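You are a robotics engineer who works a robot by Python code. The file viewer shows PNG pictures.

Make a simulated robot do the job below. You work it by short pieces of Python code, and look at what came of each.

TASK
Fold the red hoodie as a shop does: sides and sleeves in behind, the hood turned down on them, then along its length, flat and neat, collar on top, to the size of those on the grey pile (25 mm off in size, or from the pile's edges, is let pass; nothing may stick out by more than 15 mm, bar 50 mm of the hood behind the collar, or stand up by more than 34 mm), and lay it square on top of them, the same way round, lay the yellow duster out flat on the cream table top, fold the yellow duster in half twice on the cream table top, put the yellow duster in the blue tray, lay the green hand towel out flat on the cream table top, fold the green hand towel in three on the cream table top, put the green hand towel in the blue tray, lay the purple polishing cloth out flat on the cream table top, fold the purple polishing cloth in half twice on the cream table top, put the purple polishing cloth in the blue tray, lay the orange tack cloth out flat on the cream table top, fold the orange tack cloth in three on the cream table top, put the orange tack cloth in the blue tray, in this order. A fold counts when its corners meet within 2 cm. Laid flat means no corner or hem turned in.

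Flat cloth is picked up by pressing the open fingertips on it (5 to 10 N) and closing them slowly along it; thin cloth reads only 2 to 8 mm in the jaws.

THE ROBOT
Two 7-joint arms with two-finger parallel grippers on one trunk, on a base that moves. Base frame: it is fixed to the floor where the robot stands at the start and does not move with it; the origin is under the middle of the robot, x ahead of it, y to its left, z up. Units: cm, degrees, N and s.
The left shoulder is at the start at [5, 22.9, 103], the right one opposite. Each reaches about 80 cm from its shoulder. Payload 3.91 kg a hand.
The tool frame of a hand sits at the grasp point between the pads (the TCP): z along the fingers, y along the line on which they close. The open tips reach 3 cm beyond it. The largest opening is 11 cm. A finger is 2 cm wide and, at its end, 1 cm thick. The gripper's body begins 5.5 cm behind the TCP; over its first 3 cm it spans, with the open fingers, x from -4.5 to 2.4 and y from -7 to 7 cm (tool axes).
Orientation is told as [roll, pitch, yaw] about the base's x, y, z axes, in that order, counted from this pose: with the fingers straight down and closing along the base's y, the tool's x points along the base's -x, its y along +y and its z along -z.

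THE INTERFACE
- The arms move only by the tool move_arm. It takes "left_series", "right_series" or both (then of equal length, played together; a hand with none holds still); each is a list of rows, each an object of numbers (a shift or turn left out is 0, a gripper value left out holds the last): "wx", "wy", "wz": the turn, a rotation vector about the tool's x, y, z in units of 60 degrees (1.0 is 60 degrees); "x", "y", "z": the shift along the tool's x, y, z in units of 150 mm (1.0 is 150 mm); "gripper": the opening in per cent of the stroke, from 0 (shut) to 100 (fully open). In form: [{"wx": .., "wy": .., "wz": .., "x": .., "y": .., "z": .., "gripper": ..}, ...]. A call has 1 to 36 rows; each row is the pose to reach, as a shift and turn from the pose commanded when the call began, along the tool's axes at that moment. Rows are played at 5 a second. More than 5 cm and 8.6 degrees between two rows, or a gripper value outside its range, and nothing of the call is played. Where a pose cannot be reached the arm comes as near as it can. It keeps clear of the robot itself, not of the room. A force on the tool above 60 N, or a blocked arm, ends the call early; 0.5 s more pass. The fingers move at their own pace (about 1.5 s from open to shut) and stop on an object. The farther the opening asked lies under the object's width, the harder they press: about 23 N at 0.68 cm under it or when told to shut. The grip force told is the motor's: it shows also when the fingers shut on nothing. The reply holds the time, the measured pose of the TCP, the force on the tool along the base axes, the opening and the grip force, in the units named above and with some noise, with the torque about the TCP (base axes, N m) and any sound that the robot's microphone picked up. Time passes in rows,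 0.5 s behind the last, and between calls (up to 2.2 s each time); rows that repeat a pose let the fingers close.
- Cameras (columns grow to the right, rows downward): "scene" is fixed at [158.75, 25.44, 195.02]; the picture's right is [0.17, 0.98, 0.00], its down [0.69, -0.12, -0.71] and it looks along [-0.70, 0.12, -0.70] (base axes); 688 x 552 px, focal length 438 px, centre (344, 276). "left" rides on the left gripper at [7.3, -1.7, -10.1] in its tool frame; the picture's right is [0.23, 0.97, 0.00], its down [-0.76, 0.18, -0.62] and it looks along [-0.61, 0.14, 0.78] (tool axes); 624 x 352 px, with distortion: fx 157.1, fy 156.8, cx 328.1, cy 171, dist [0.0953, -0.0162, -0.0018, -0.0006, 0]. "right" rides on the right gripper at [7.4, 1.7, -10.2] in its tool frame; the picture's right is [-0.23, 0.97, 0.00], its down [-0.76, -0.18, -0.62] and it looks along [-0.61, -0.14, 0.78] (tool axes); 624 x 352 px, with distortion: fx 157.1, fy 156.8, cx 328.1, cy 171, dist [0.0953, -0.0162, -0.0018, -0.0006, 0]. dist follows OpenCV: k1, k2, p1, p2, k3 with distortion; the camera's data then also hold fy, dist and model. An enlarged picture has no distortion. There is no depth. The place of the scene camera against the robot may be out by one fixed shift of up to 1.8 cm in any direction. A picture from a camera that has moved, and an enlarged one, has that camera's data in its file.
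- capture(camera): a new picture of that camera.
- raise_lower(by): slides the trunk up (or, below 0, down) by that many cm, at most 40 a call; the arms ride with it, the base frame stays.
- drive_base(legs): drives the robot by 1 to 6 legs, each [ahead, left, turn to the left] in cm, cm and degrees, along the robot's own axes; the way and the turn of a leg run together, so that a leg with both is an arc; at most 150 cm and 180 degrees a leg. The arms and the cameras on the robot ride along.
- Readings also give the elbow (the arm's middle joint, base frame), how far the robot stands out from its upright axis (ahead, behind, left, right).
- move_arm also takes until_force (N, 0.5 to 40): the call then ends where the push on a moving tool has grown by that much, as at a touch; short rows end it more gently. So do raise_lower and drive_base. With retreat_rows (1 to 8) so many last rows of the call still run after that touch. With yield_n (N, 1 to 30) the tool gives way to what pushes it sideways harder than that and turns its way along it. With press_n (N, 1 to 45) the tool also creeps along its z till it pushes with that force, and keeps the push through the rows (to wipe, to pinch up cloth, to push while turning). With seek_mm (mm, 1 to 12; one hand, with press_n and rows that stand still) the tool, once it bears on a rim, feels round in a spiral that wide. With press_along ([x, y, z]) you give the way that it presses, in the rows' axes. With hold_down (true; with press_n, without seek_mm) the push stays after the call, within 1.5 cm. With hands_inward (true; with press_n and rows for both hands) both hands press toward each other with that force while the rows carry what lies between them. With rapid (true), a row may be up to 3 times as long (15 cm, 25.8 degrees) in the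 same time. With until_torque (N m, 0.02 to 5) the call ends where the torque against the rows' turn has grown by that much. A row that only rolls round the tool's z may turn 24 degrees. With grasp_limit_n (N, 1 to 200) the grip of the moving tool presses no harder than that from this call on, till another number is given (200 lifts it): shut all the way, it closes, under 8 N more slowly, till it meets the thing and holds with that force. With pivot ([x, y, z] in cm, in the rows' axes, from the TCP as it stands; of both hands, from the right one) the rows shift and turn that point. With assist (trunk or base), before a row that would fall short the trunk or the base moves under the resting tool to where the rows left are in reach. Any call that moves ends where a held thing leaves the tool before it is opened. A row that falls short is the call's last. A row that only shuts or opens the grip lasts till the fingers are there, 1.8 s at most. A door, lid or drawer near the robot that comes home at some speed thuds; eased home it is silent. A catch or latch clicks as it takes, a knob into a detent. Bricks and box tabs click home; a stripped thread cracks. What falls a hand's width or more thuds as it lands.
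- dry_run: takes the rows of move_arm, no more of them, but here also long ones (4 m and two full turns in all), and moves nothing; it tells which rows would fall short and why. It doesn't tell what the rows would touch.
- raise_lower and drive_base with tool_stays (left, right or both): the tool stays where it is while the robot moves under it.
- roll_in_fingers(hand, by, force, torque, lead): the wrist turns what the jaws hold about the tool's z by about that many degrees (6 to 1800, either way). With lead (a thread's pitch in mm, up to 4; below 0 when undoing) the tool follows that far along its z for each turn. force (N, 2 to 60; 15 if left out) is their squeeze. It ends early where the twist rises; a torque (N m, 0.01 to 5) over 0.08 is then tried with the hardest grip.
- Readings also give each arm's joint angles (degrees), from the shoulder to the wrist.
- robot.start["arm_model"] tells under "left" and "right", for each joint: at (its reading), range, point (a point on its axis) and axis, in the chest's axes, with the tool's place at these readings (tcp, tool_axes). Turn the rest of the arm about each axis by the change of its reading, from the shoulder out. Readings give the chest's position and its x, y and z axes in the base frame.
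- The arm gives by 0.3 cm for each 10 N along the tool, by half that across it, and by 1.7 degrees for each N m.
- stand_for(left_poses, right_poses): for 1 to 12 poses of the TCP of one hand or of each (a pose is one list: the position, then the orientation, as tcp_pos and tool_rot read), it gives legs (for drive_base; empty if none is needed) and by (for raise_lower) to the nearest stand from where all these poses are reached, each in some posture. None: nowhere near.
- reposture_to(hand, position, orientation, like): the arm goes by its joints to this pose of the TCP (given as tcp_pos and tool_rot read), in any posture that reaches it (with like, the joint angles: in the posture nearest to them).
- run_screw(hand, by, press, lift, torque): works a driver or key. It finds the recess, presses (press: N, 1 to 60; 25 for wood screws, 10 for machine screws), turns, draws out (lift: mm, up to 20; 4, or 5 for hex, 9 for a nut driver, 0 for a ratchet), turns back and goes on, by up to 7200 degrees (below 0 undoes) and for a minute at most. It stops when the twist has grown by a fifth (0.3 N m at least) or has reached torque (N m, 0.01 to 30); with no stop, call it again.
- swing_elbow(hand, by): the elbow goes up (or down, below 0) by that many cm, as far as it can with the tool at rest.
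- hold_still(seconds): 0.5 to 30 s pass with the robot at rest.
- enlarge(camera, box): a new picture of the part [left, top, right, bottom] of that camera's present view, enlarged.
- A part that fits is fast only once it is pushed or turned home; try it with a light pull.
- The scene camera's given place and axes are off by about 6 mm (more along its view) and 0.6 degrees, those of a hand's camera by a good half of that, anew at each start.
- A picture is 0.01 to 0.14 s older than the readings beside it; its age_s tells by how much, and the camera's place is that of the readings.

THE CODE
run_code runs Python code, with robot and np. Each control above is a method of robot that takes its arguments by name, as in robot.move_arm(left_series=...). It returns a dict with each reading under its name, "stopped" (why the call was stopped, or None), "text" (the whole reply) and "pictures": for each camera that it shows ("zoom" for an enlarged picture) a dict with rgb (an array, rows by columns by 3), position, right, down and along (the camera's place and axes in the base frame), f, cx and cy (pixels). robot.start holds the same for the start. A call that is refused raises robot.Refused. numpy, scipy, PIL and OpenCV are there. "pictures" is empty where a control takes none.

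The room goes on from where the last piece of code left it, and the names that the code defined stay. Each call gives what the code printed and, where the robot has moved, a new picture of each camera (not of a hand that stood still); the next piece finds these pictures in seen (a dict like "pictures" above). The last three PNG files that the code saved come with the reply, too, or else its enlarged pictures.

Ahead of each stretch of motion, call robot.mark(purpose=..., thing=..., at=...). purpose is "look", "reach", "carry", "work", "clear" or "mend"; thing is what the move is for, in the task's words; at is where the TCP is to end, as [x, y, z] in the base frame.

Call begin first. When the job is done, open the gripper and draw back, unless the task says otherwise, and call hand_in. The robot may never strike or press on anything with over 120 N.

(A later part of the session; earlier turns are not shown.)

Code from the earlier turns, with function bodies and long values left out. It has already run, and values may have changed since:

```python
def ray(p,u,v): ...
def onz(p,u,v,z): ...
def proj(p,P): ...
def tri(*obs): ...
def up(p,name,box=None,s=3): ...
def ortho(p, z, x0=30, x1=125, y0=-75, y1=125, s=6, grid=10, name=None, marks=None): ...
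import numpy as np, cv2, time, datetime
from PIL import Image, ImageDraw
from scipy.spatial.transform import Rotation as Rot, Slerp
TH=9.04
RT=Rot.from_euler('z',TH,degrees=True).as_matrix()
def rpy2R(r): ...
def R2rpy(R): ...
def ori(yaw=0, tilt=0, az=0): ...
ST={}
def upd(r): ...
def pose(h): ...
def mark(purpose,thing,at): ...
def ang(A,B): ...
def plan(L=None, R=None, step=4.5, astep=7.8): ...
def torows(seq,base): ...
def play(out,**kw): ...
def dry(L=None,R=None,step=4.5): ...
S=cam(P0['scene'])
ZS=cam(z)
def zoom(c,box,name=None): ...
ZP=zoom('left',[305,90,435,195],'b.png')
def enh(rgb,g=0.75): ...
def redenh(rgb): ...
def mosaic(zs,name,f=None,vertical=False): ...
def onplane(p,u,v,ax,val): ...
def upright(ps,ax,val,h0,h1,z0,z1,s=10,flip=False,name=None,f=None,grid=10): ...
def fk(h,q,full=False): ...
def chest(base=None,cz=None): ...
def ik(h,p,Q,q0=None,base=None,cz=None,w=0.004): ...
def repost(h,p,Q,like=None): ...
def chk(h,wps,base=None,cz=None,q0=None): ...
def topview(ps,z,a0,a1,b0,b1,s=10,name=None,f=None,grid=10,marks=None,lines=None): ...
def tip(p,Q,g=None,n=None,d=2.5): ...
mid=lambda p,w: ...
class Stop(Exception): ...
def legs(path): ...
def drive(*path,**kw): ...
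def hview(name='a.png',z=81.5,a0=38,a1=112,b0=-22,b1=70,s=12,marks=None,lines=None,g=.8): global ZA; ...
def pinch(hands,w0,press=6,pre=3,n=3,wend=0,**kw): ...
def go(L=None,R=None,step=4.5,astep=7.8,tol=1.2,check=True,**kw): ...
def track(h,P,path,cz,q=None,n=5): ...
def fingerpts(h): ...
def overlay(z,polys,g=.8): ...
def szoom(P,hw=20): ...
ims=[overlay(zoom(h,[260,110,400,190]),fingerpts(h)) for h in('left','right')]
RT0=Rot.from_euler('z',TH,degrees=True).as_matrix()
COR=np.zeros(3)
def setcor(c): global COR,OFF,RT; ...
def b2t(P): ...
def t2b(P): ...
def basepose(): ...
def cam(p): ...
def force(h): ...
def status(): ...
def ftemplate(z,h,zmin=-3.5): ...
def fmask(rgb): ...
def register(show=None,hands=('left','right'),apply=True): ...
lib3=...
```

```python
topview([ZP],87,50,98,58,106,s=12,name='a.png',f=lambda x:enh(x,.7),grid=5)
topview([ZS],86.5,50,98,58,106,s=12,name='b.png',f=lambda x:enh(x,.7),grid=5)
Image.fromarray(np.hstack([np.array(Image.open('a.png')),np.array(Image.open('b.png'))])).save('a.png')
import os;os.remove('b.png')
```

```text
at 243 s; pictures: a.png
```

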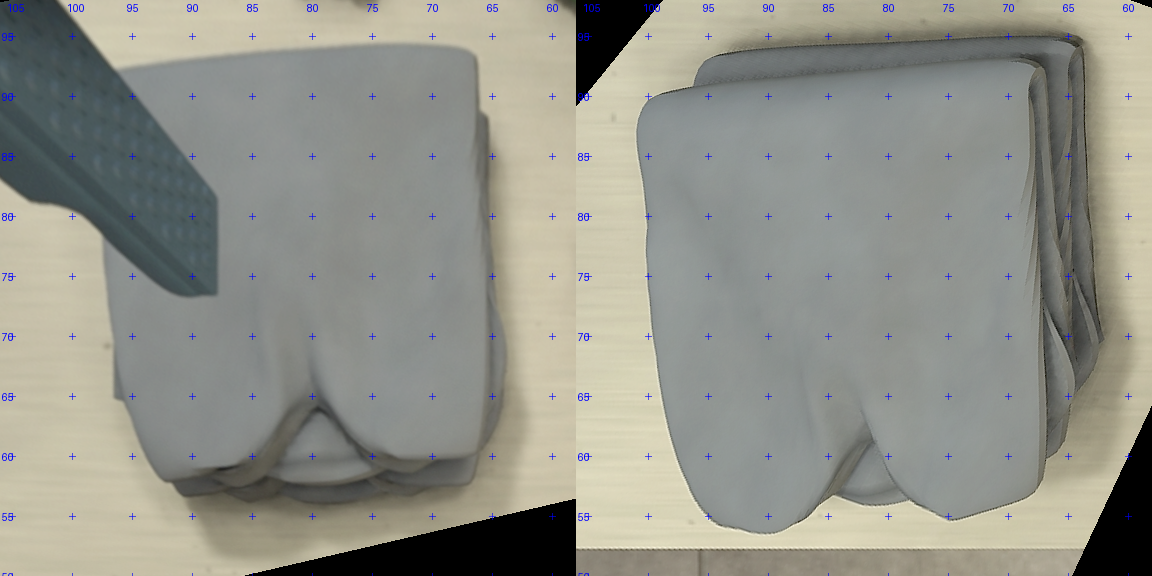

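```python
t0=time.time()
mark('reach','red hoodie side',[50,41,84])
go(L=[tip([50,41,88],ori(90,0,0),5.5)]); status()
Zl=zoom('left',[200,0,460,190]); Image.fromarray(enh(Zl['rgb'],.8)).save('b.png')
topview([Zl],81.3,40,62,22,54,s=16,name='a.png',grid=2,f=lambda x:enh(x,.8))
```

```text
L tip [50.  41.1 88. ] z [-0.01 -0.   -1.  ] y [-1.    0.    0.01] w 5.47 F [-0.1 -0.6  0. ] q [67, 66, -101, 125, -117, 70, -25]
R tip [ 46.8 -10.7  82.8] z [ 0.18  0.   -0.98] y [ 0.01 -1.    0.  ] w 0.45 F [ 0.5  0.7 -0.1] q [36, 69, -84, 129, -145, 66, 71]
base [18.7 15.3 -0.1] chest 126.24 t 244.6 | 09:15
at 245 s; pictures: scene, left, b.png, a.png
```

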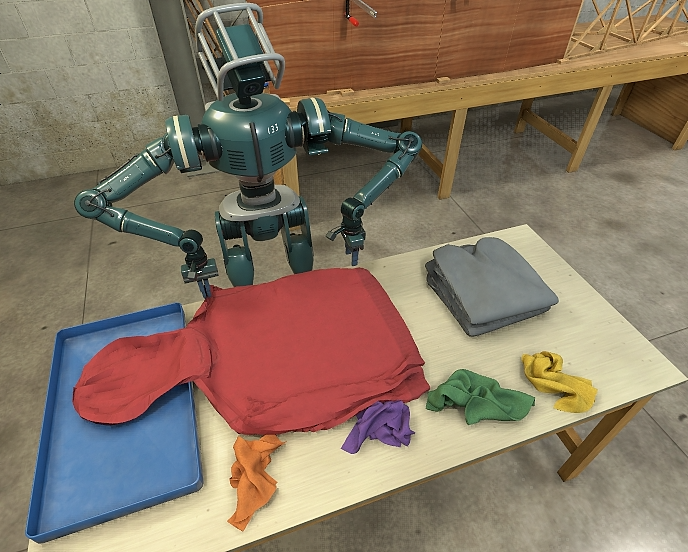

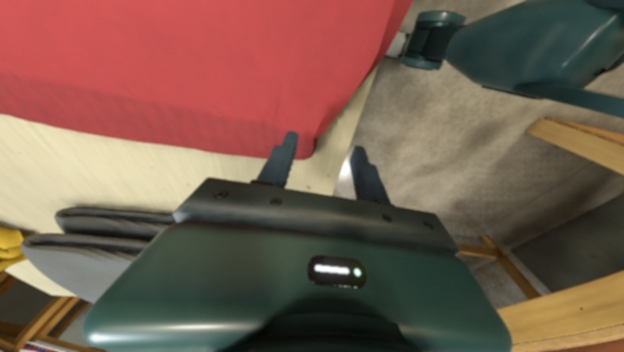

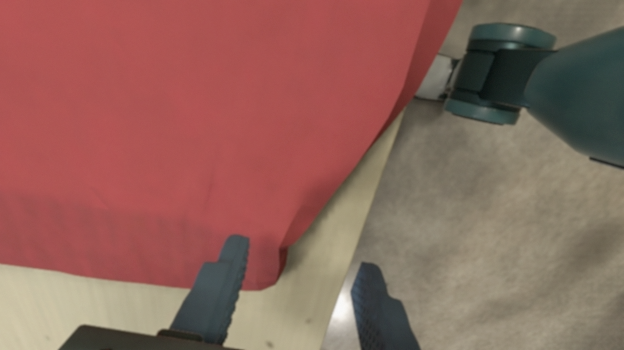

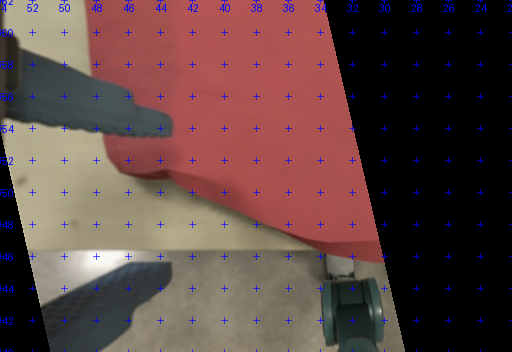

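```python
t0=time.time()
def pinch(w0,anchor=None,press=6,pre=3,n=4,wend=0,post=0,**kw):
    a={}
    for h,w in w0.items():
        Q=pose(h)[1];rows=[]
        for x in [w]*pre+list(np.linspace(w,wend,n+1)[1:])+[wend]*post:
            r=dict(gripper=float(x/11*100))
            if anchor and anchor.get(h) is not None:
                d=Q.T@(np.asarray(anchor[h],float)*(w-max(x,0.5))/2)/15
                r.update(x=float(d[0]),y=float(d[1]),z=float(d[2]))
            rows.append(r)
        a[h+'_series']=rows
    if press: a['press_n']=press
    return upd(robot.move_arm(**a,**kw))
go(L=[tip([50.6,39.5,83.5],ori(90,0,0),5.2,d=3),tip([50.6,39.5,80.9],ori(90,0,0),5.2,2,d=3)])
r=pinch({'left':5.2},{'left':[1,0,0]},post=1); status(); print(time.time()-t0)
```

```text
L tip [52.8 39.4 81.4] z [ 0.01  0.   -1.  ] y [-1.   -0.   -0.01] w 0.75 F [-1.  -1.6  5.4] q [63, 56, -104, 112, -121, 64, -24]
R tip [ 46.8 -10.7  82.8] z [ 0.18  0.   -0.98] y [ 0.01 -1.    0.  ] w 0.45 F [1.7 0.6 0.2] q [36, 69, -84, 129, -145, 66, 71]
base [18.7 15.3 -0.1] chest 126.24 t 247.5 | 09:16
37.49722170829773
at 248 s; pictures: scene, left
```

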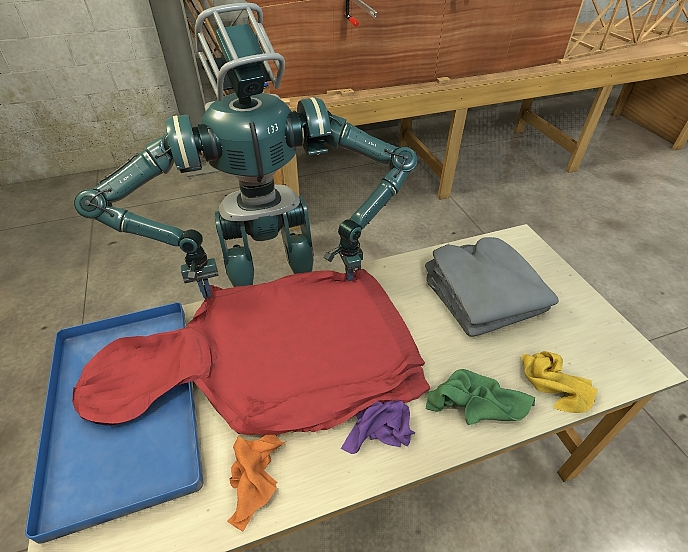

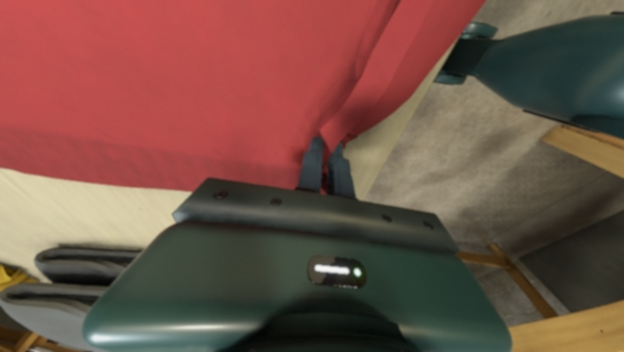

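```python
t0=time.time()
Lw=[tip([53.3,39.7,84],ori(90,-8,0),0,3),tip([56.5,40,85.5],ori(90,-24,0),0,3),tip([60.3,40,83.3],ori(90,-38,0),0,3)]
Rw=[tip([49.5,-10.7,89],ori(-180,0,0),0,3),tip([56.5,-10.7,89.5],ori(-180,-14,0),0,3),tip([63,-10.7,84],ori(-180,-25,0),0,3)]
mark('work','red hoodie side',[62,40,85])
go(L=Lw,R=Rw); status(); print(time.time()-t0)
def hview(name='a.png',z=81.5,a0=40,a1=110,b0=-24,b1=58,s=12,marks=None,lines=None,g=.8):
    global ZA
    ZA=[zoom('scene',bx) for bx in([160,225,460,465],[175,255,325,375],[185,345,335,465],[300,240,450,360],[305,330,455,450])]
    return topview(ZA,z,a0,a1,b0,b1,s=s,name=name,f=lambda x:enh(x,g),marks=marks,lines=lines)
GL=[[(72.1+.03*b+s*16.4,b) for b in(-18,50)] for s in(-1,1)]
hview(z=82,lines=GL)
```

```text
L tip [60.4 40.  83.3] z [-0.62 -0.01 -0.79] y [-0.79 -0.    0.62] w 0.71 F [-1.3 -1.5 -0.5] q [66, 27, -98, 51, -79, 96, -66]
R tip [ 63.  -10.5  84.1] z [-0.42 -0.   -0.91] y [ 0. -1.  0.] w 0.41 F [-1.3  0.8 -0.9] q [58, 34, -77, 64, -100, 96, 29]
base [18.7 15.3 -0.1] chest 126.24 t 249.8 | 09:17
36.07210159301758
at 252 s; pictures: scene, right, left, a.png
```

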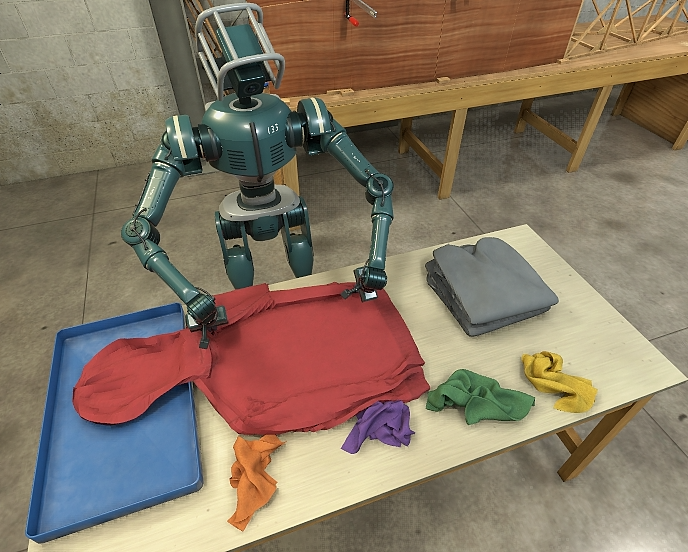

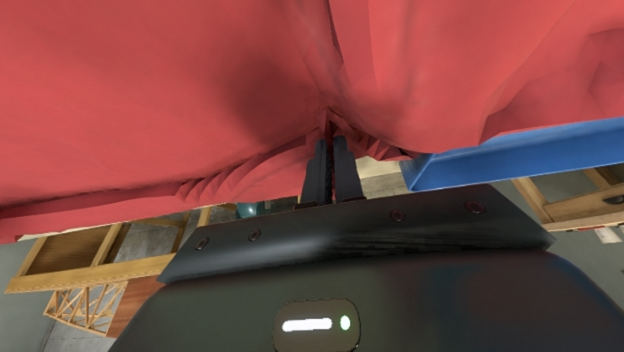

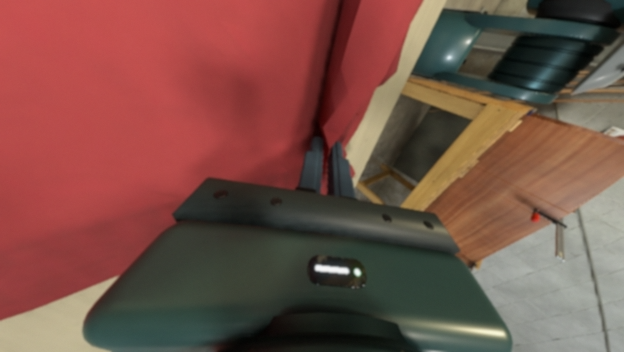

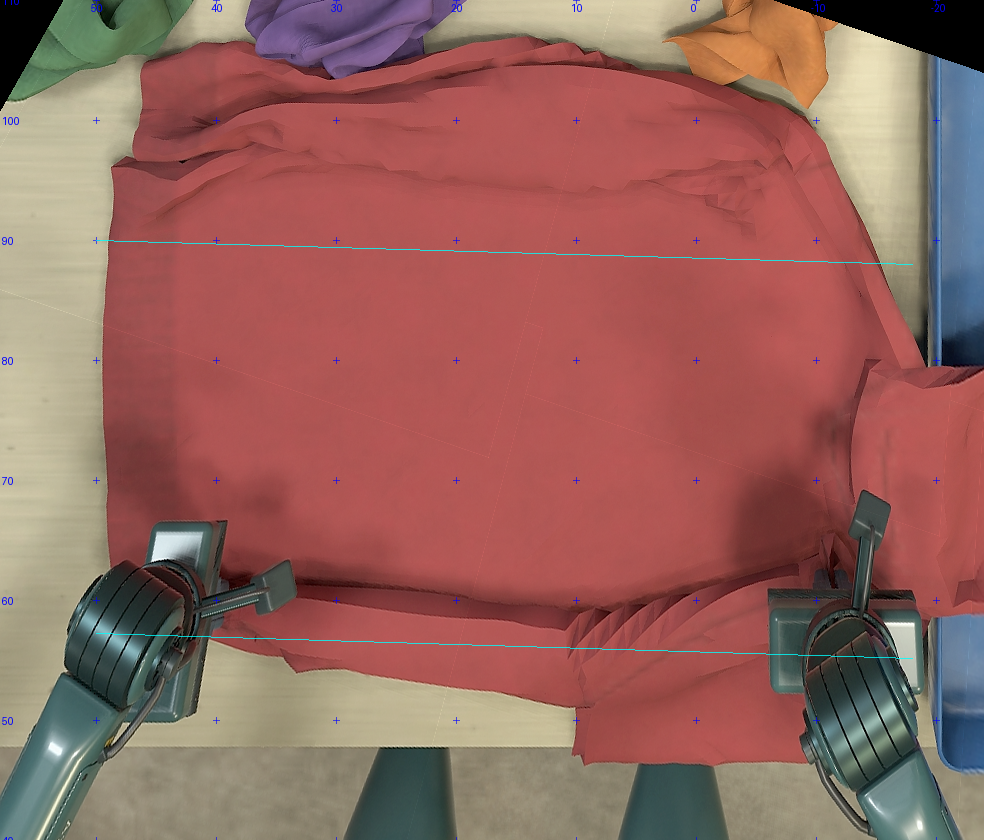

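```python
Rh=tip([63,-10.6,84],ori(-180,0,0))
for b,cz in(([10,2,0],102),([9,-2,0],100),([12,0,-15],102)):
    b=np.array(b,float);print(b,cz)
    chk('right',[Rh],b,cz)
    chk('left',[([40,20,75],ori(90,50,-70)),([43,2,45],ori(90,45,-65)),([38,8,90],ori(90,45,-60)),([55,15,122],ori(90,35,-20)),([78,25,115],ori(90,45,0)),([69,44,88],ori(90,40,15))],b,cz,[80,60,-100,110,-90,70,-40])
```

```text
[10.  2.  0.] 102
r [ 63. -11.  86.] [  81   25  -69   81 -102  105   52] err 0.0 elbow [ 44. -32.  98.]
l [40 20 75] [  70   86 -107  137  -91   20  -56] err 0.0 elbow [ 19.  56. 100.]
l [43  2 45] [  17   24  -74   78 -143   17  -38] err 0.0 elbow [24. 36. 74.]
l [38  8 90] [  60   42  -51  141 -107   80   -4] err 6.2 elbow [37. 45. 91.]
l [ 55  15 122] [117  29 -55  88 -91 112 -29] err 0.0 elbow [ 40.  39. 116.]
l [ 78  25 115] [ 110   26  -71   55 -113   83  -63] err 0.0 elbow [ 42.  37. 112.]
l [69 44 88] [  85   66  -83   93 -120   64  -57] err 0.0 elbow [ 30.  52. 101.]
[ 9. -2.  0.] 100
r [ 63. -11.  86.] [  84   18  -69   74 -101  106   53] err 0.0 elbow [ 44. -33.  98.]
l [40 20 75] [  77   93 -108  134  -68   27  -77] err 0.0 elbow [14. 52. 99.]
l [43  2 45] [  52   27 -126   84  -45  -17  -97] err 0.0 elbow [36. 33. 82.]
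l [38  8 90] [ 148   39 -144  141   82  -14 -169] err 6.7 elbow [ 29.  40. 120.]
l [ 55  15 122] [ 119   33  -55  110   94 -112 -169] err 16.4 elbow [ 37.  36. 114.]
l [ 78  25 115] [ 143   29 -144   92   56  -35 -169] err 17.2 elbow [ 32.  35. 121.]
l [69 44 88] [ 115   59 -144   92   17  -30 -169] err 14.3 elbow [ 30.  47. 106.]
[ 12.   0. -15.] 102
r [ 63. -11.  86.] [  84    2  -73   65 -103  103   46] err 0.0 elbow [ 41. -30.  99.]
l [40 20 75] [  92  124 -135  141  -74   30  -88] err 1.0 elbow [ 14.  51. 100.]
l [43  2 45] [  41   36 -121   89  -48  -31  -96] err 0.0 elbow [43. 33. 81.]
l [38  8 90] [  85   57  -62  141   90  -78 -169] err 13.9 elbow [ 47.  40. 101.]
l [ 55  15 122] [ 131   49  -64  117  105 -112 -169] err 11.1 elbow [ 44.  38. 117.]
l [ 78  25 115] [ 153   46 -144  109   59  -60 -169] err 17.2 elbow [ 40.  39. 121.]
l [69 44 88] [ 113   84 -144  107    7  -48 -169] err 17.2 elbow [ 36.  49. 102.]
at 252 s; pictures: none, as the robot has not moved
```

```python
t0=time.time()
pl,Ql=pose('left')
mark('clear','red hoodie side',[52,42,122])
Lw=[(None,None,3.5,3),(pl+[4,0,5],None,3.5),([56,42,100],ori(90,0,0),6),([50,42,118],ori(90,20,-50),6)]
Rw=[(None,None,None,3),(None,None,None),tip([63.3,-10.6,84],ori(-180,-5,0)),(None,None,None)]
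go(L=Lw,R=Rw)
mark('reach','red hoodie sleeve',[43,2,45])
drive([10,3,0],tool_stays='right')
r=upd(robot.raise_lower(by=-24,tool_stays='right')); print(r['stopped']); status(); print(time.time()-t0)
```

```text
None
L tip [41.7 29.5 91.4] z [ 0.22 -0.25 -0.94] y [-0.97 -0.02 -0.22] w 6.02 F [ 0.1  0.5 -0.3] q [97, 87, -74, 138, -74, 85, -37]
R tip [ 63.5 -10.5  84.1] z [-0.09 -0.   -1.  ] y [ 0. -1.  0.] w 0.41 F [-0.6 -0.3  0.2] q [81, 23, -69, 73, -99, 108, 47]
base [10.1  3.5 -0.2] chest 102.37 t 263.9 | 09:22
164.9887089729309
at 264 s; pictures: scene, right, left
```

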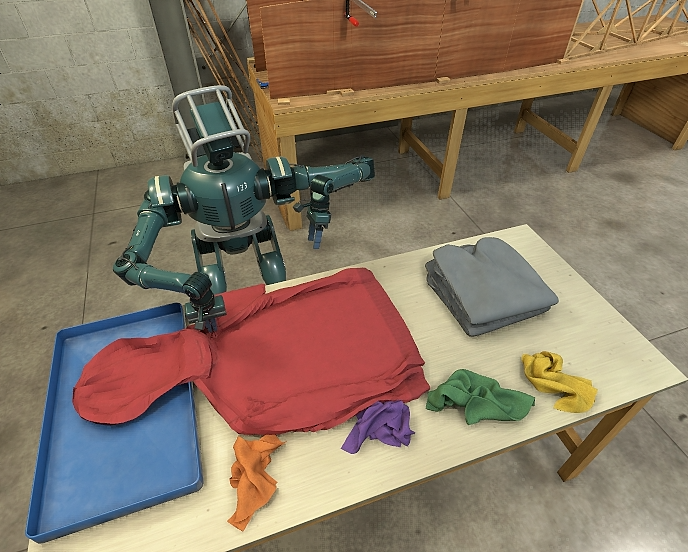

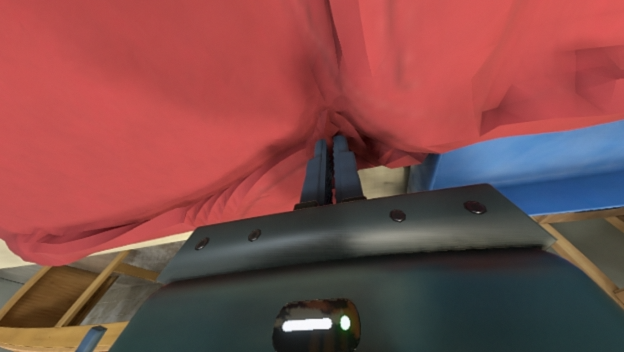

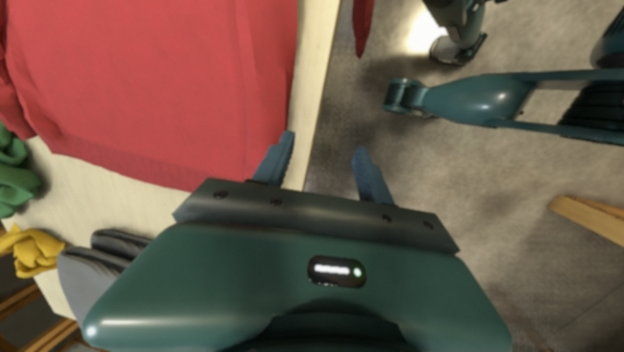

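```python
t0=time.time()
L9=cam(seen['left'])
Lw=[([37.5,26,82],ori(90,18,-65),6),([38,18,62],ori(90,30,-70),6)]
chk('left',Lw+[([43,2,45],ori(90,40,-65))])
go(L=Lw); status(); print(time.time()-t0)
```

```text
l [38. 26. 82.] [ 79  83 -85 141 -90  70 -33] err 3.1 elbow [ 21.  57. 101.]
l [38 18 62] [  40   63  -92  127 -140   40  -15] err 0.0 elbow [26. 53. 90.]
l [43  2 45] [  25   23  -86   77 -157   21  -14] err 0.0 elbow [28. 36. 76.]
Traceback (most recent call last):
  File "code86", line 6, in <module>
    go(L=Lw); status(); print(time.time()-t0)
    ~~^^^^^^
  File "code63", line 11, in go
    if e>0.8: raise Stop(f'{h} row {i} {p.round(1)} err {e:.1f} q {q.round()} (nothing moved)')
              ^^^^^^^^^^^^^^^^^^^^^^^^^^^^^^^^^^^^^^^^^^^^^^^^^^^^^^^^^^^^^^^^^^^^^^^^^^^^^^^^^
Stop: left row 0 [39.9 28.7 89.9] err 1.1 q [ 92.  87. -77. 141. -78.  81. -35.] (nothing moved)
at 264 s; pictures: none, as the robot has not moved
```

```python
t0=time.time()
Lw=[([41.5,18,90],ori(90,5,-65),6),([38,15,77],ori(90,3,-70),6),([37.5,15,60],ori(90,22,-70),6)]
chk('left',Lw+[([43,2,45],ori(90,35,-65))])
go(L=Lw); status(); print(time.time()-t0)
```

```text
l [42. 18. 90.] [ 98  51 -83 135 -79  91  -5] err 0.0 elbow [ 36.  49. 106.]
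l [38 15 77] [  82   43  -98  138 -105   83    7] err 0.0 elbow [39. 46. 99.]
l [38. 15. 60.] [  55   51 -108  124 -146   48    1] err 0.0 elbow [32. 49. 90.]
l [43  2 45] [  36   21 -101   78 -161   24    4] err 0.0 elbow [32. 36. 78.]
L tip [37.9 13.9 57.5] z [ 0.13 -0.35 -0.93] y [-0.99 -0.02 -0.13] w 6.02 F [-0.4  0.4 -0.2] q [56, 50, -108, 124, -145, 48, 1]
R tip [ 63.5 -10.4  84.2] z [-0.09 -0.   -1.  ] y [ 0. -1.  0.] w 0.41 F [-0.7  0.1 -0.2] q [82, 23, -69, 73, -99, 108, 47]
base [10.1  3.5 -0.2] chest 102.13 t 266.6 | 09:23
37.3775680065155
at 267 s; pictures: scene, left
```

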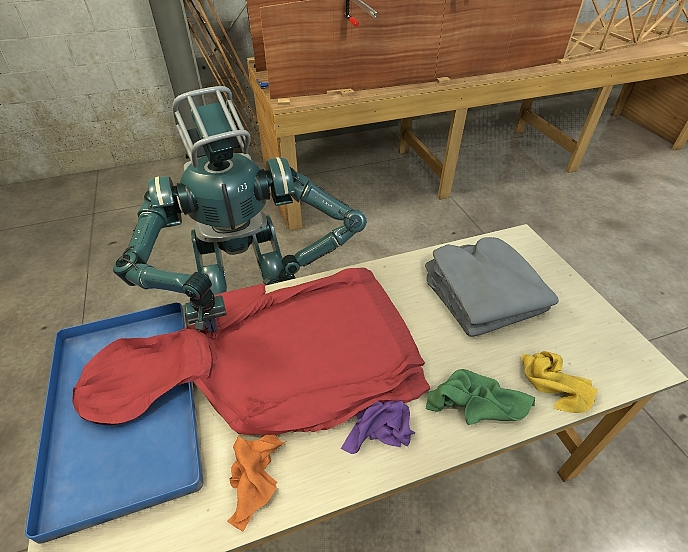

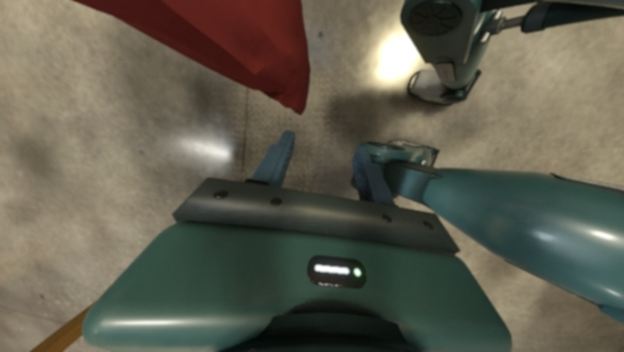

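```python
L10=cam(seen['left']); print(tri((L9,360,57),(L10,301,113)))
Za=zoom('left',[150,0,370,130]); Image.fromarray(enh(Za['rgb'],.55)).save('a.png')
up(L9,'b.png',box=(300,0,420,80),s=5)
```

```text
(array([43.77475403, 11.21129315, 45.02891859]), [0.04, 0.04])
at 267 s; pictures: a.png, b.png
```

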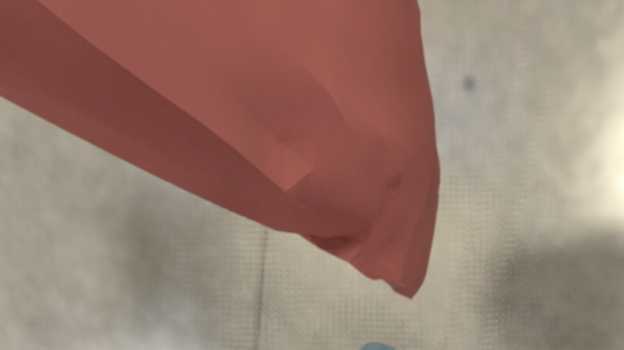

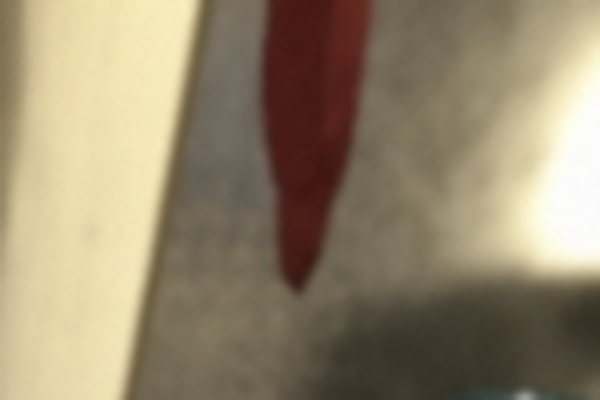

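```python
t0=time.time()
Q=ori(90,66,-87)
Lw=[([41,19,54],ori(90,50,-82),8.5),([43.8,15.5,50.5],Q,8.5)]
chk('left',Lw+[([44,8,47],Q)])
go(L=Lw); status(); print(time.time()-t0)
```

```text
l [41 19 54] [ 13  54 -62  97 -75  30 -93] err 0.0 elbow [21. 50. 83.]
l [44. 16. 50.] [  11   36  -50   70  -56   51 -120] err 0.0 elbow [21. 43. 77.]
l [44  8 47] [  13   23  -53   59  -59   48 -122] err 0.0 elbow [23. 37. 74.]
L tip [44.  13.4 49.7] z [ 0.04 -0.92 -0.4 ] y [-1.   -0.03 -0.05] w 8.49 F [-0.6  0.3 -0.1] q [57, 32, -138, 68, -140, -47, 8]
R tip [ 63.5 -10.4  84.2] z [-0.09 -0.   -1.  ] y [ 0. -1.  0.] w 0.41 F [-0.2  0.6 -0.4] q [81, 23, -69, 73, -99, 108, 47]
base [10.1  3.5 -0.2] chest 102.36 t 268.5 | 09:24
27.833646774291992
at 268 s; pictures: scene, left
```

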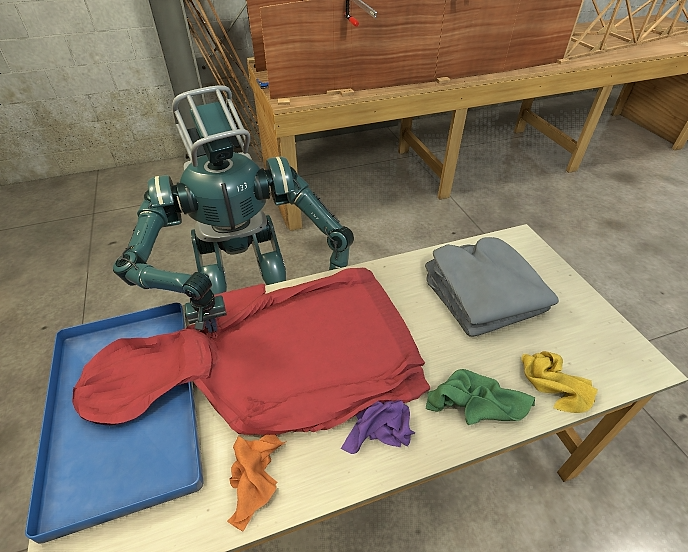

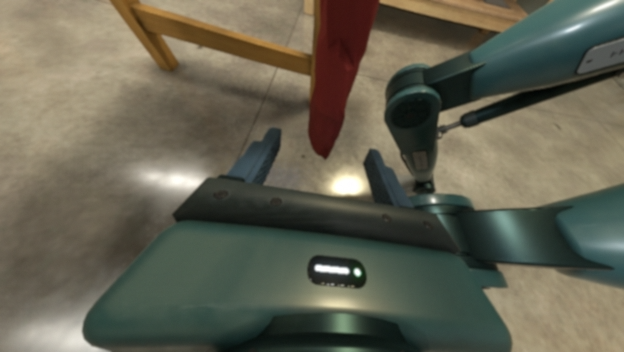

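```python
t0=time.time()
L11=cam(seen['left']); P,e=tri((L11,325,159),(L10,301,113)); print(P,e)
go(L=[([P[0]+0.4,P[1]-2.8,P[2]+2.2],Q,8.5,3),(None,None,0,1)]); status()
UP=[([38,14,56],ori(90,35,-75),0),([37.5,14,63],ori(90,15,-70),0),([38,13,78],ori(90,3,-70),0),([42,12,92],ori(90,3,-60),0),([52,14,112],ori(90,20,-10),0),([66,20,120],ori(90,40,0),0)]
dry(L=UP); print(time.time()-t0)
```

```text
[43.75025335 11.23881149 44.9291933 ] [0.01, 0.01]
L tip [44.1  6.5 46.2] z [ 0.06 -0.91 -0.41] y [-1.   -0.04 -0.05] w 8.49 F [0.5 0.  0.1] q [51, 22, -135, 59, -136, -43, 8]
R tip [ 63.5 -10.4  84.2] z [-0.09 -0.   -1.  ] y [ 0. -1.  0.] w 0.41 F [-0.5  0.8  0.5] q [81, 23, -69, 73, -99, 108, 47]
base [10.1  3.5 -0.2] chest 102.36 t 269.5 | 09:25
dry 25 rows: every row is in reach
12.554898023605347
at 269 s; pictures: scene, left
```

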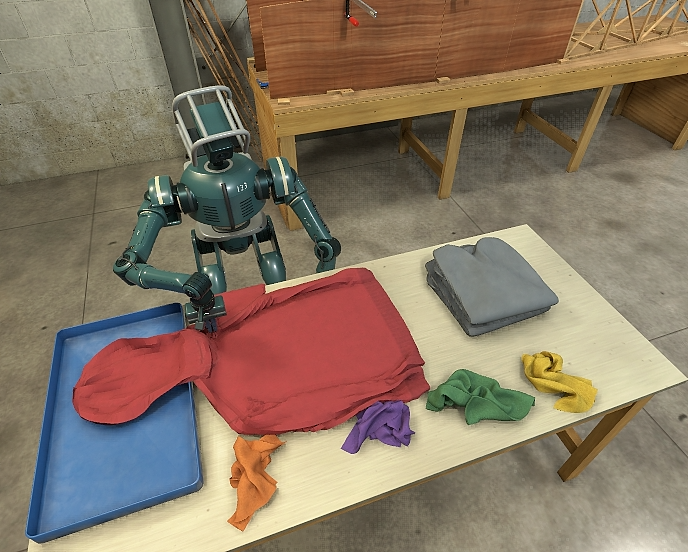

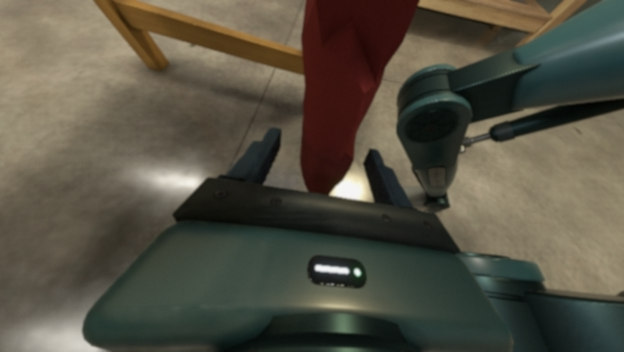

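```python
t0=time.time()
print(ST.get('stopped'))
r=upd(robot.move_arm(left_series=[dict(gripper=0)])); print(r['text'][:200], '...', r['text'][-300:]); status()
```

```text
None
time_s: 270.8
left_tcp_pos: [42.54, 15.91, 47.27]
left_tool_rot: [-7.1, 65.7, 93.6]
left_ft_force: [0.3, -0.2, 0.4]
left_mean force: [0.15, 0.28, -0.14]
left_moment: [-0.01, 0.01, 0.0]
left_width: 0.4 ... allow a turn about the tool's z of: [190.0, -170.0]
trunk travel left (down, up): [-24.3, 26.0]
robot x, y, heading: [9.63, 6.0, 7.7]
stands out: [64.9, 29.5, 40.3, 40.7]
chest position: [9.49, 5.85, 102.36]
chest axes: [[0.9909, 0.1348, 0.0], [-0.1348, 0.9909, 0.0], [0.0, 0.0, 1.0]]
stops so far: 1
L tip [44.1  6.5 46.2] z [ 0.06 -0.91 -0.41] y [-1.   -0.04 -0.05] w 0.48 F [ 0.3 -0.2  0.4] q [51, 22, -135, 59, -136, -43, 8]
R tip [ 63.5 -10.4  84.2] z [-0.09 -0.   -1.  ] y [ 0. -1.  0.] w 0.41 F [-0.8  0.1  0.3] q [81, 23, -69, 73, -99, 108, 47]
base [10.1  3.5 -0.2] chest 102.36 t 270.8 | 09:25
at 271 s; pictures: scene, left
```

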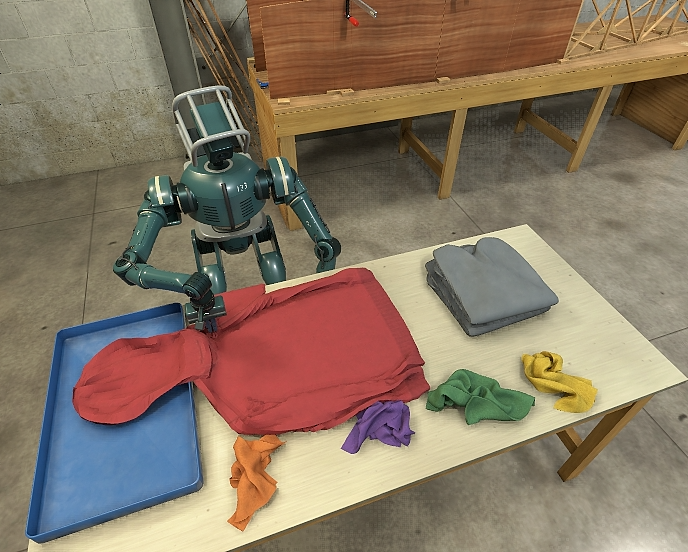

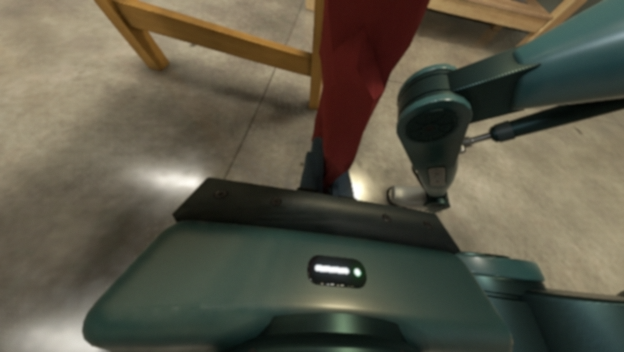

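```python
print(b2t(ST['left_elbow']).round())
q=ST['left_joint angles']
for i,(p,Q_,g) in enumerate(plan(L=UP)['left']):
    q,e,pts=ik('left',p,Q_,q)
    if i%2==0: print(p.round(),q.round().astype(int),round(e,1),pts[3].round(),pts[5].round())
```

```text
[37. 36. 83.]
[43. 10. 49.] [  54   29 -132   75 -135  -29    1] 0.0 [37. 40. 85.] [41. 26. 59.]
[40. 12. 53.] [  53   43 -119   97 -136    0   -9] 0.0 [34. 46. 87.] [38. 26. 65.]
[38. 14. 56.] [  47   51 -107  114 -150   26   -2] 0.0 [30. 49. 88.] [35. 25. 72.]
[38. 14. 61.] [  55   49 -107  125 -143   50    1] 0.0 [33. 48. 90.] [36. 21. 78.]
[38. 14. 67.] [  65   45 -104  132 -131   69    4] 0.0 [36. 47. 92.] [36. 17. 85.]
[38. 13. 74.] [  75   41  -98  137 -113   81    8] 0.0 [39. 45. 96.] [37. 15. 93.]
[39. 13. 82.] [ 84  38 -89 136 -96  89   8] 0.0 [ 41.  44. 100.] [ 39.  14. 100.]
[41. 12. 88.] [ 92  36 -81 131 -83  94   6] 0.0 [ 42.  43. 104.] [ 41.  13. 107.]
[44. 12. 96.] [100  35 -74 123 -76 100   1] 0.0 [ 41.  42. 108.] [ 42.  13. 115.]
[ 48.  13. 104.] [108  34 -70 113 -76 106  -7] 0.0 [ 41.  42. 111.] [ 44.  14. 123.]
[ 52.  14. 112.] [116  31 -68 100 -79 110 -17] 0.0 [ 40.  41. 115.] [ 46.  15. 130.]
[ 59.  17. 116.] [118  31 -71  89 -91 107 -32] 0.0 [ 39.  41. 116.] [ 50.  18. 132.]
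[ 66.  20. 120.] [ 120   29  -74   76 -101   99  -45] 0.0 [ 39.  40. 117.] [ 54.  20. 135.]
at 271 s; pictures: none, as the robot has not moved
```

```python
t0=time.time()
mark('work','red hoodie sleeve',[78,22,116])
go(L=UP[:4]); status()
go(L=[([52,14,110],ori(90,20,-10),0),([66,20,118],ori(90,38,0),0),([78,24,116],ori(90,45,0),0)],step=3.5); status(); print(time.time()-t0)
```

```text
L tip [42.3 12.1 89.7] z [ 0.02 -0.05 -1.  ] y [-1.   -0.   -0.02] w 0.47 F [ 0.4  0.1 -0.4] q [93, 35, -74, 126, -78, 100, 3]
R tip [ 63.5 -10.4  84.2] z [-0.09 -0.   -1.  ] y [ 0. -1.  0.] w 0.41 F [-0.3  1.  -0.3] q [82, 23, -69, 73, -99, 108, 47]
base [10.1  3.5 -0.2] chest 101.86 t 274.6 | 09:27
L tip [ 79.4  23.8 114.4] z [ 0.71 -0.   -0.7 ] y [-0.7   0.01 -0.71] w 0.47 F [ 0.2 -0.5 -0.5] q [117, 24, -85, 53, -102, 78, -60]
R tip [ 63.5 -10.4  84.2] z [-0.09  0.   -1.  ] y [-0. -1. -0.] w 0.41 F [-0.4  1.   0.4] q [81, 23, -69, 73, -99, 108, 47]
base [10.1  3.5 -0.2] chest 102.3 t 278.3 | 09:28
143.54412388801575
at 278 s; pictures: scene, left
```

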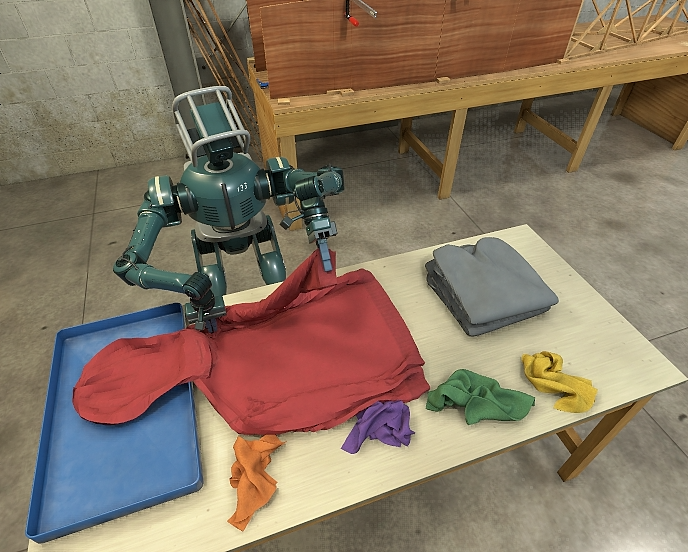

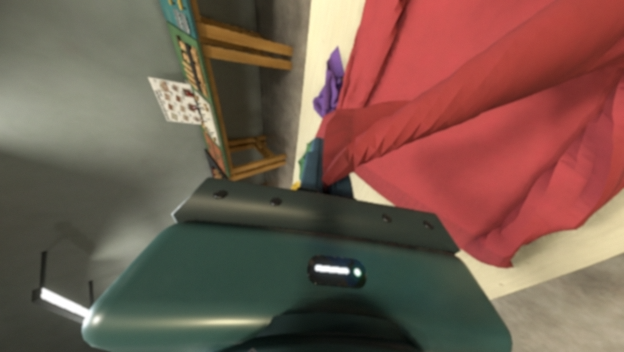

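```python
Za=zoom('scene',[195,225,395,375]);Image.fromarray(enh(Za['rgb'],.8)).save('a.png')
Zb=zoom('left',[330,0,624,290]);Zc=zoom('right',[0,0,420,260]);mosaic([Zb,Zc],'b.png',lambda x:enh(x,.8),True)
```

```text
at 280 s; pictures: a.png, b.png
```

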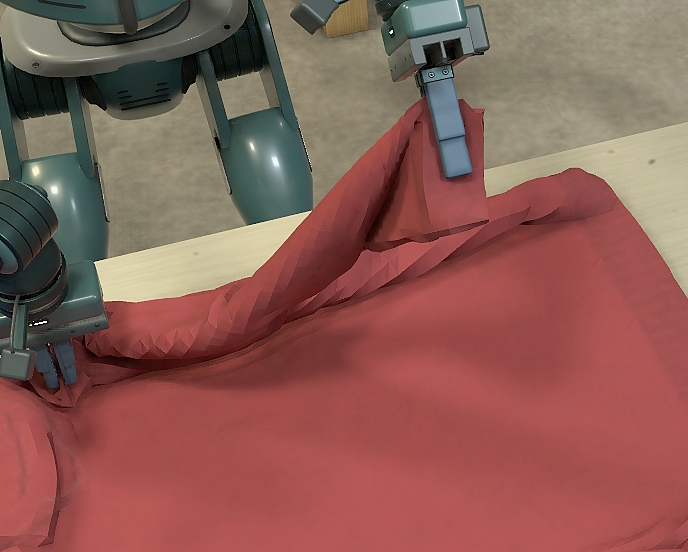

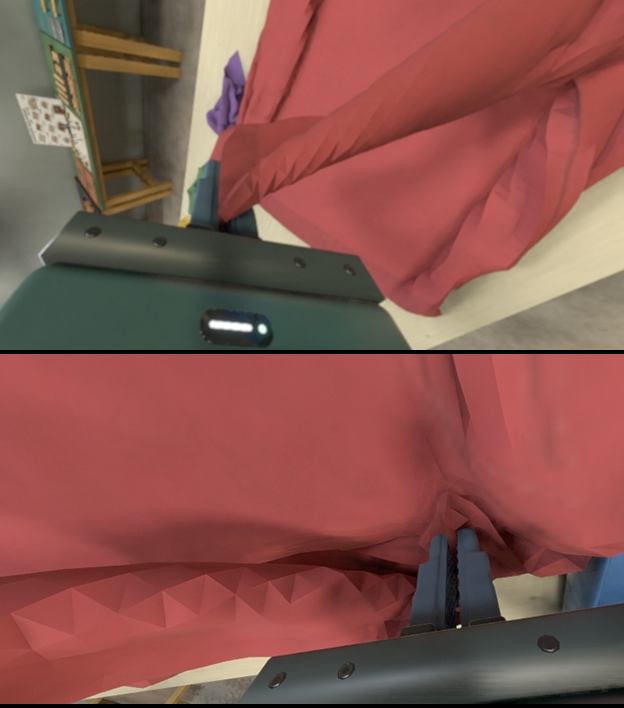

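```python
topview([Za],82,44,80,-20,54,s=13,name='a.png',f=lambda x:enh(x,.8),lines=GL)
topview([cam(robot.capture(camera='left')['pictures']['left']),Zb],82,44,80,-20,54,s=13,name='b.png',f=lambda x:enh(x,.8),lines=GL)
Image.fromarray(np.vstack([np.array(Image.open('a.png')),np.array(Image.open('b.png'))])).save('a.png');os.remove('b.png')
```

```text
at 280 s; pictures: a.png
```

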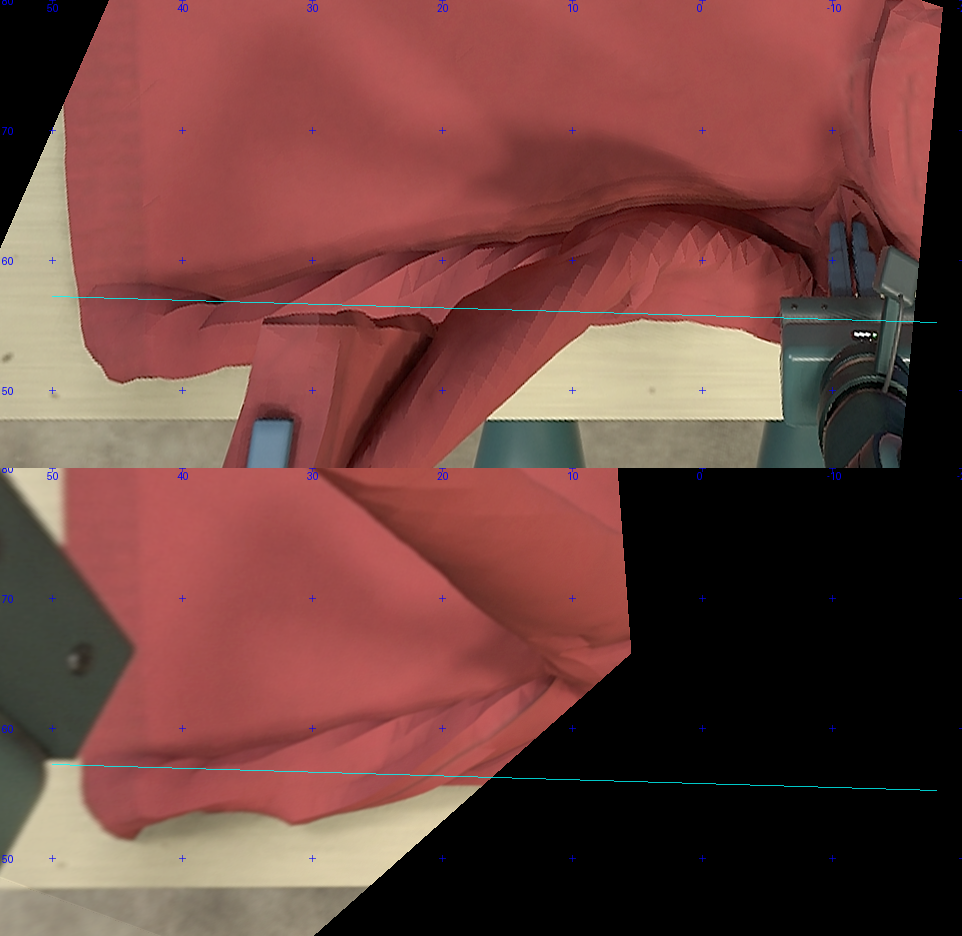

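```python
t0=time.time()
mark('work','red hoodie sleeve',[67,43,86])
go(L=[tip([78,36,100],ori(90,52,0),0),tip([72,42,90],ori(90,56,0),0),tip([69,43,85],ori(90,58,0),0)],step=3); status(); print(time.time()-t0)
def nearview(name='a.png',z=82,a0=44,a1=84):
    global ZA
    ZA=[zoom('scene',bx) for bx in([180,245,320,357],[290,235,430,347])]
    return topview(ZA,z,a0,a1,-22,56,s=13,name=name,f=lambda x:enh(x,.8),lines=GL)
nearview()
```

```text
L tip [68.9 42.9 84.9] z [ 0.85 -0.   -0.53] y [-0.53 -0.01 -0.85] w 0.47 F [ 0.2 -0.5 -0.2] q [82, 77, -92, 106, -140, 36, -34]
R tip [ 63.5 -10.4  84.2] z [-0.09  0.   -1.  ] y [-0. -1. -0.] w 0.46 F [-0.3  1.4 -0.5] q [81, 23, -69, 73, -99, 107, 47]
base [10.1  3.5 -0.2] chest 102.47 t 283.9 | 09:33
114.79113507270813
at 284 s; pictures: scene, left, a.png
```

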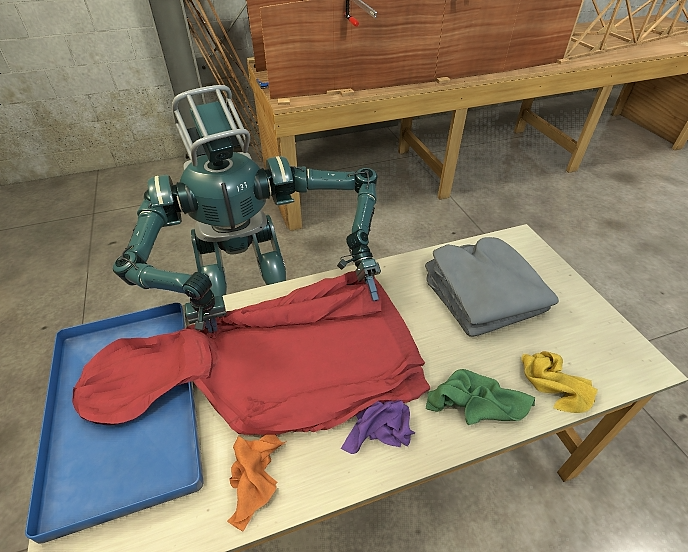

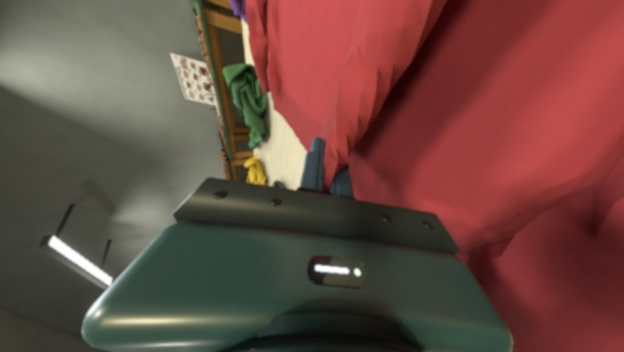

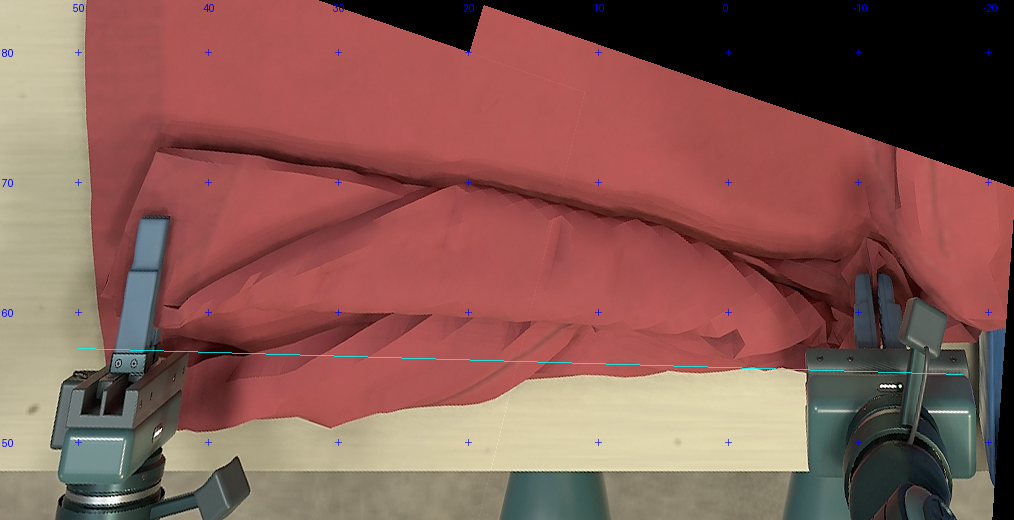

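```python
t0=time.time()
mark('clear','red hoodie sleeve',[60,42,104])
Q=ori(90,58,0)
Lw=[tip([75,42.5,87],Q,0,2),tip([80,41.5,85.2],Q,0,2),(None,None,3.5,3),tip([71,42,91],Q,3.5),tip([55,40,102],ori(90,25,0),5)]
Rw=[(None,None,None),tip([63.7,-10.4,83],None if False else ori(-180,-5,0)),(None,None,3,3),tip([63.7,-11,92],ori(-180,-5,0),3),tip([56,-8,103],ori(-180,0,0),5)]
go(L=Lw,R=Rw)
mark('reach','red hoodie side',[52,46,84])
drive([22,27,0]); register(); status(); print(time.time()-t0)
nearview()
```

```text
left score 0.73 shift [0.09 0.36]
right score 0.6 shift [ 1.12 -0.38]
COR [ 1.02 -2.36  2.19]
L tip [ 67.5  63.  102.1] z [ 0.42  0.01 -0.91] y [-0.91 -0.01 -0.42] w 4.97 F [-0.3 -0.3  0.9] q [115, 73, -82, 108, -88, 98, -55]
R tip [ 69.   15.2 102.9] z [-0. -0. -1.] y [ 0.01 -1.    0.  ] w 5.06 F [-0.4  0.1  0. ] q [119, 27, -91, 83, -65, 105, 60]
base [22.9 25.9  0.7] chest 102.28 t 295.1 | 09:37
205.29712319374084
at 295 s; pictures: scene, right, left, a.png
```

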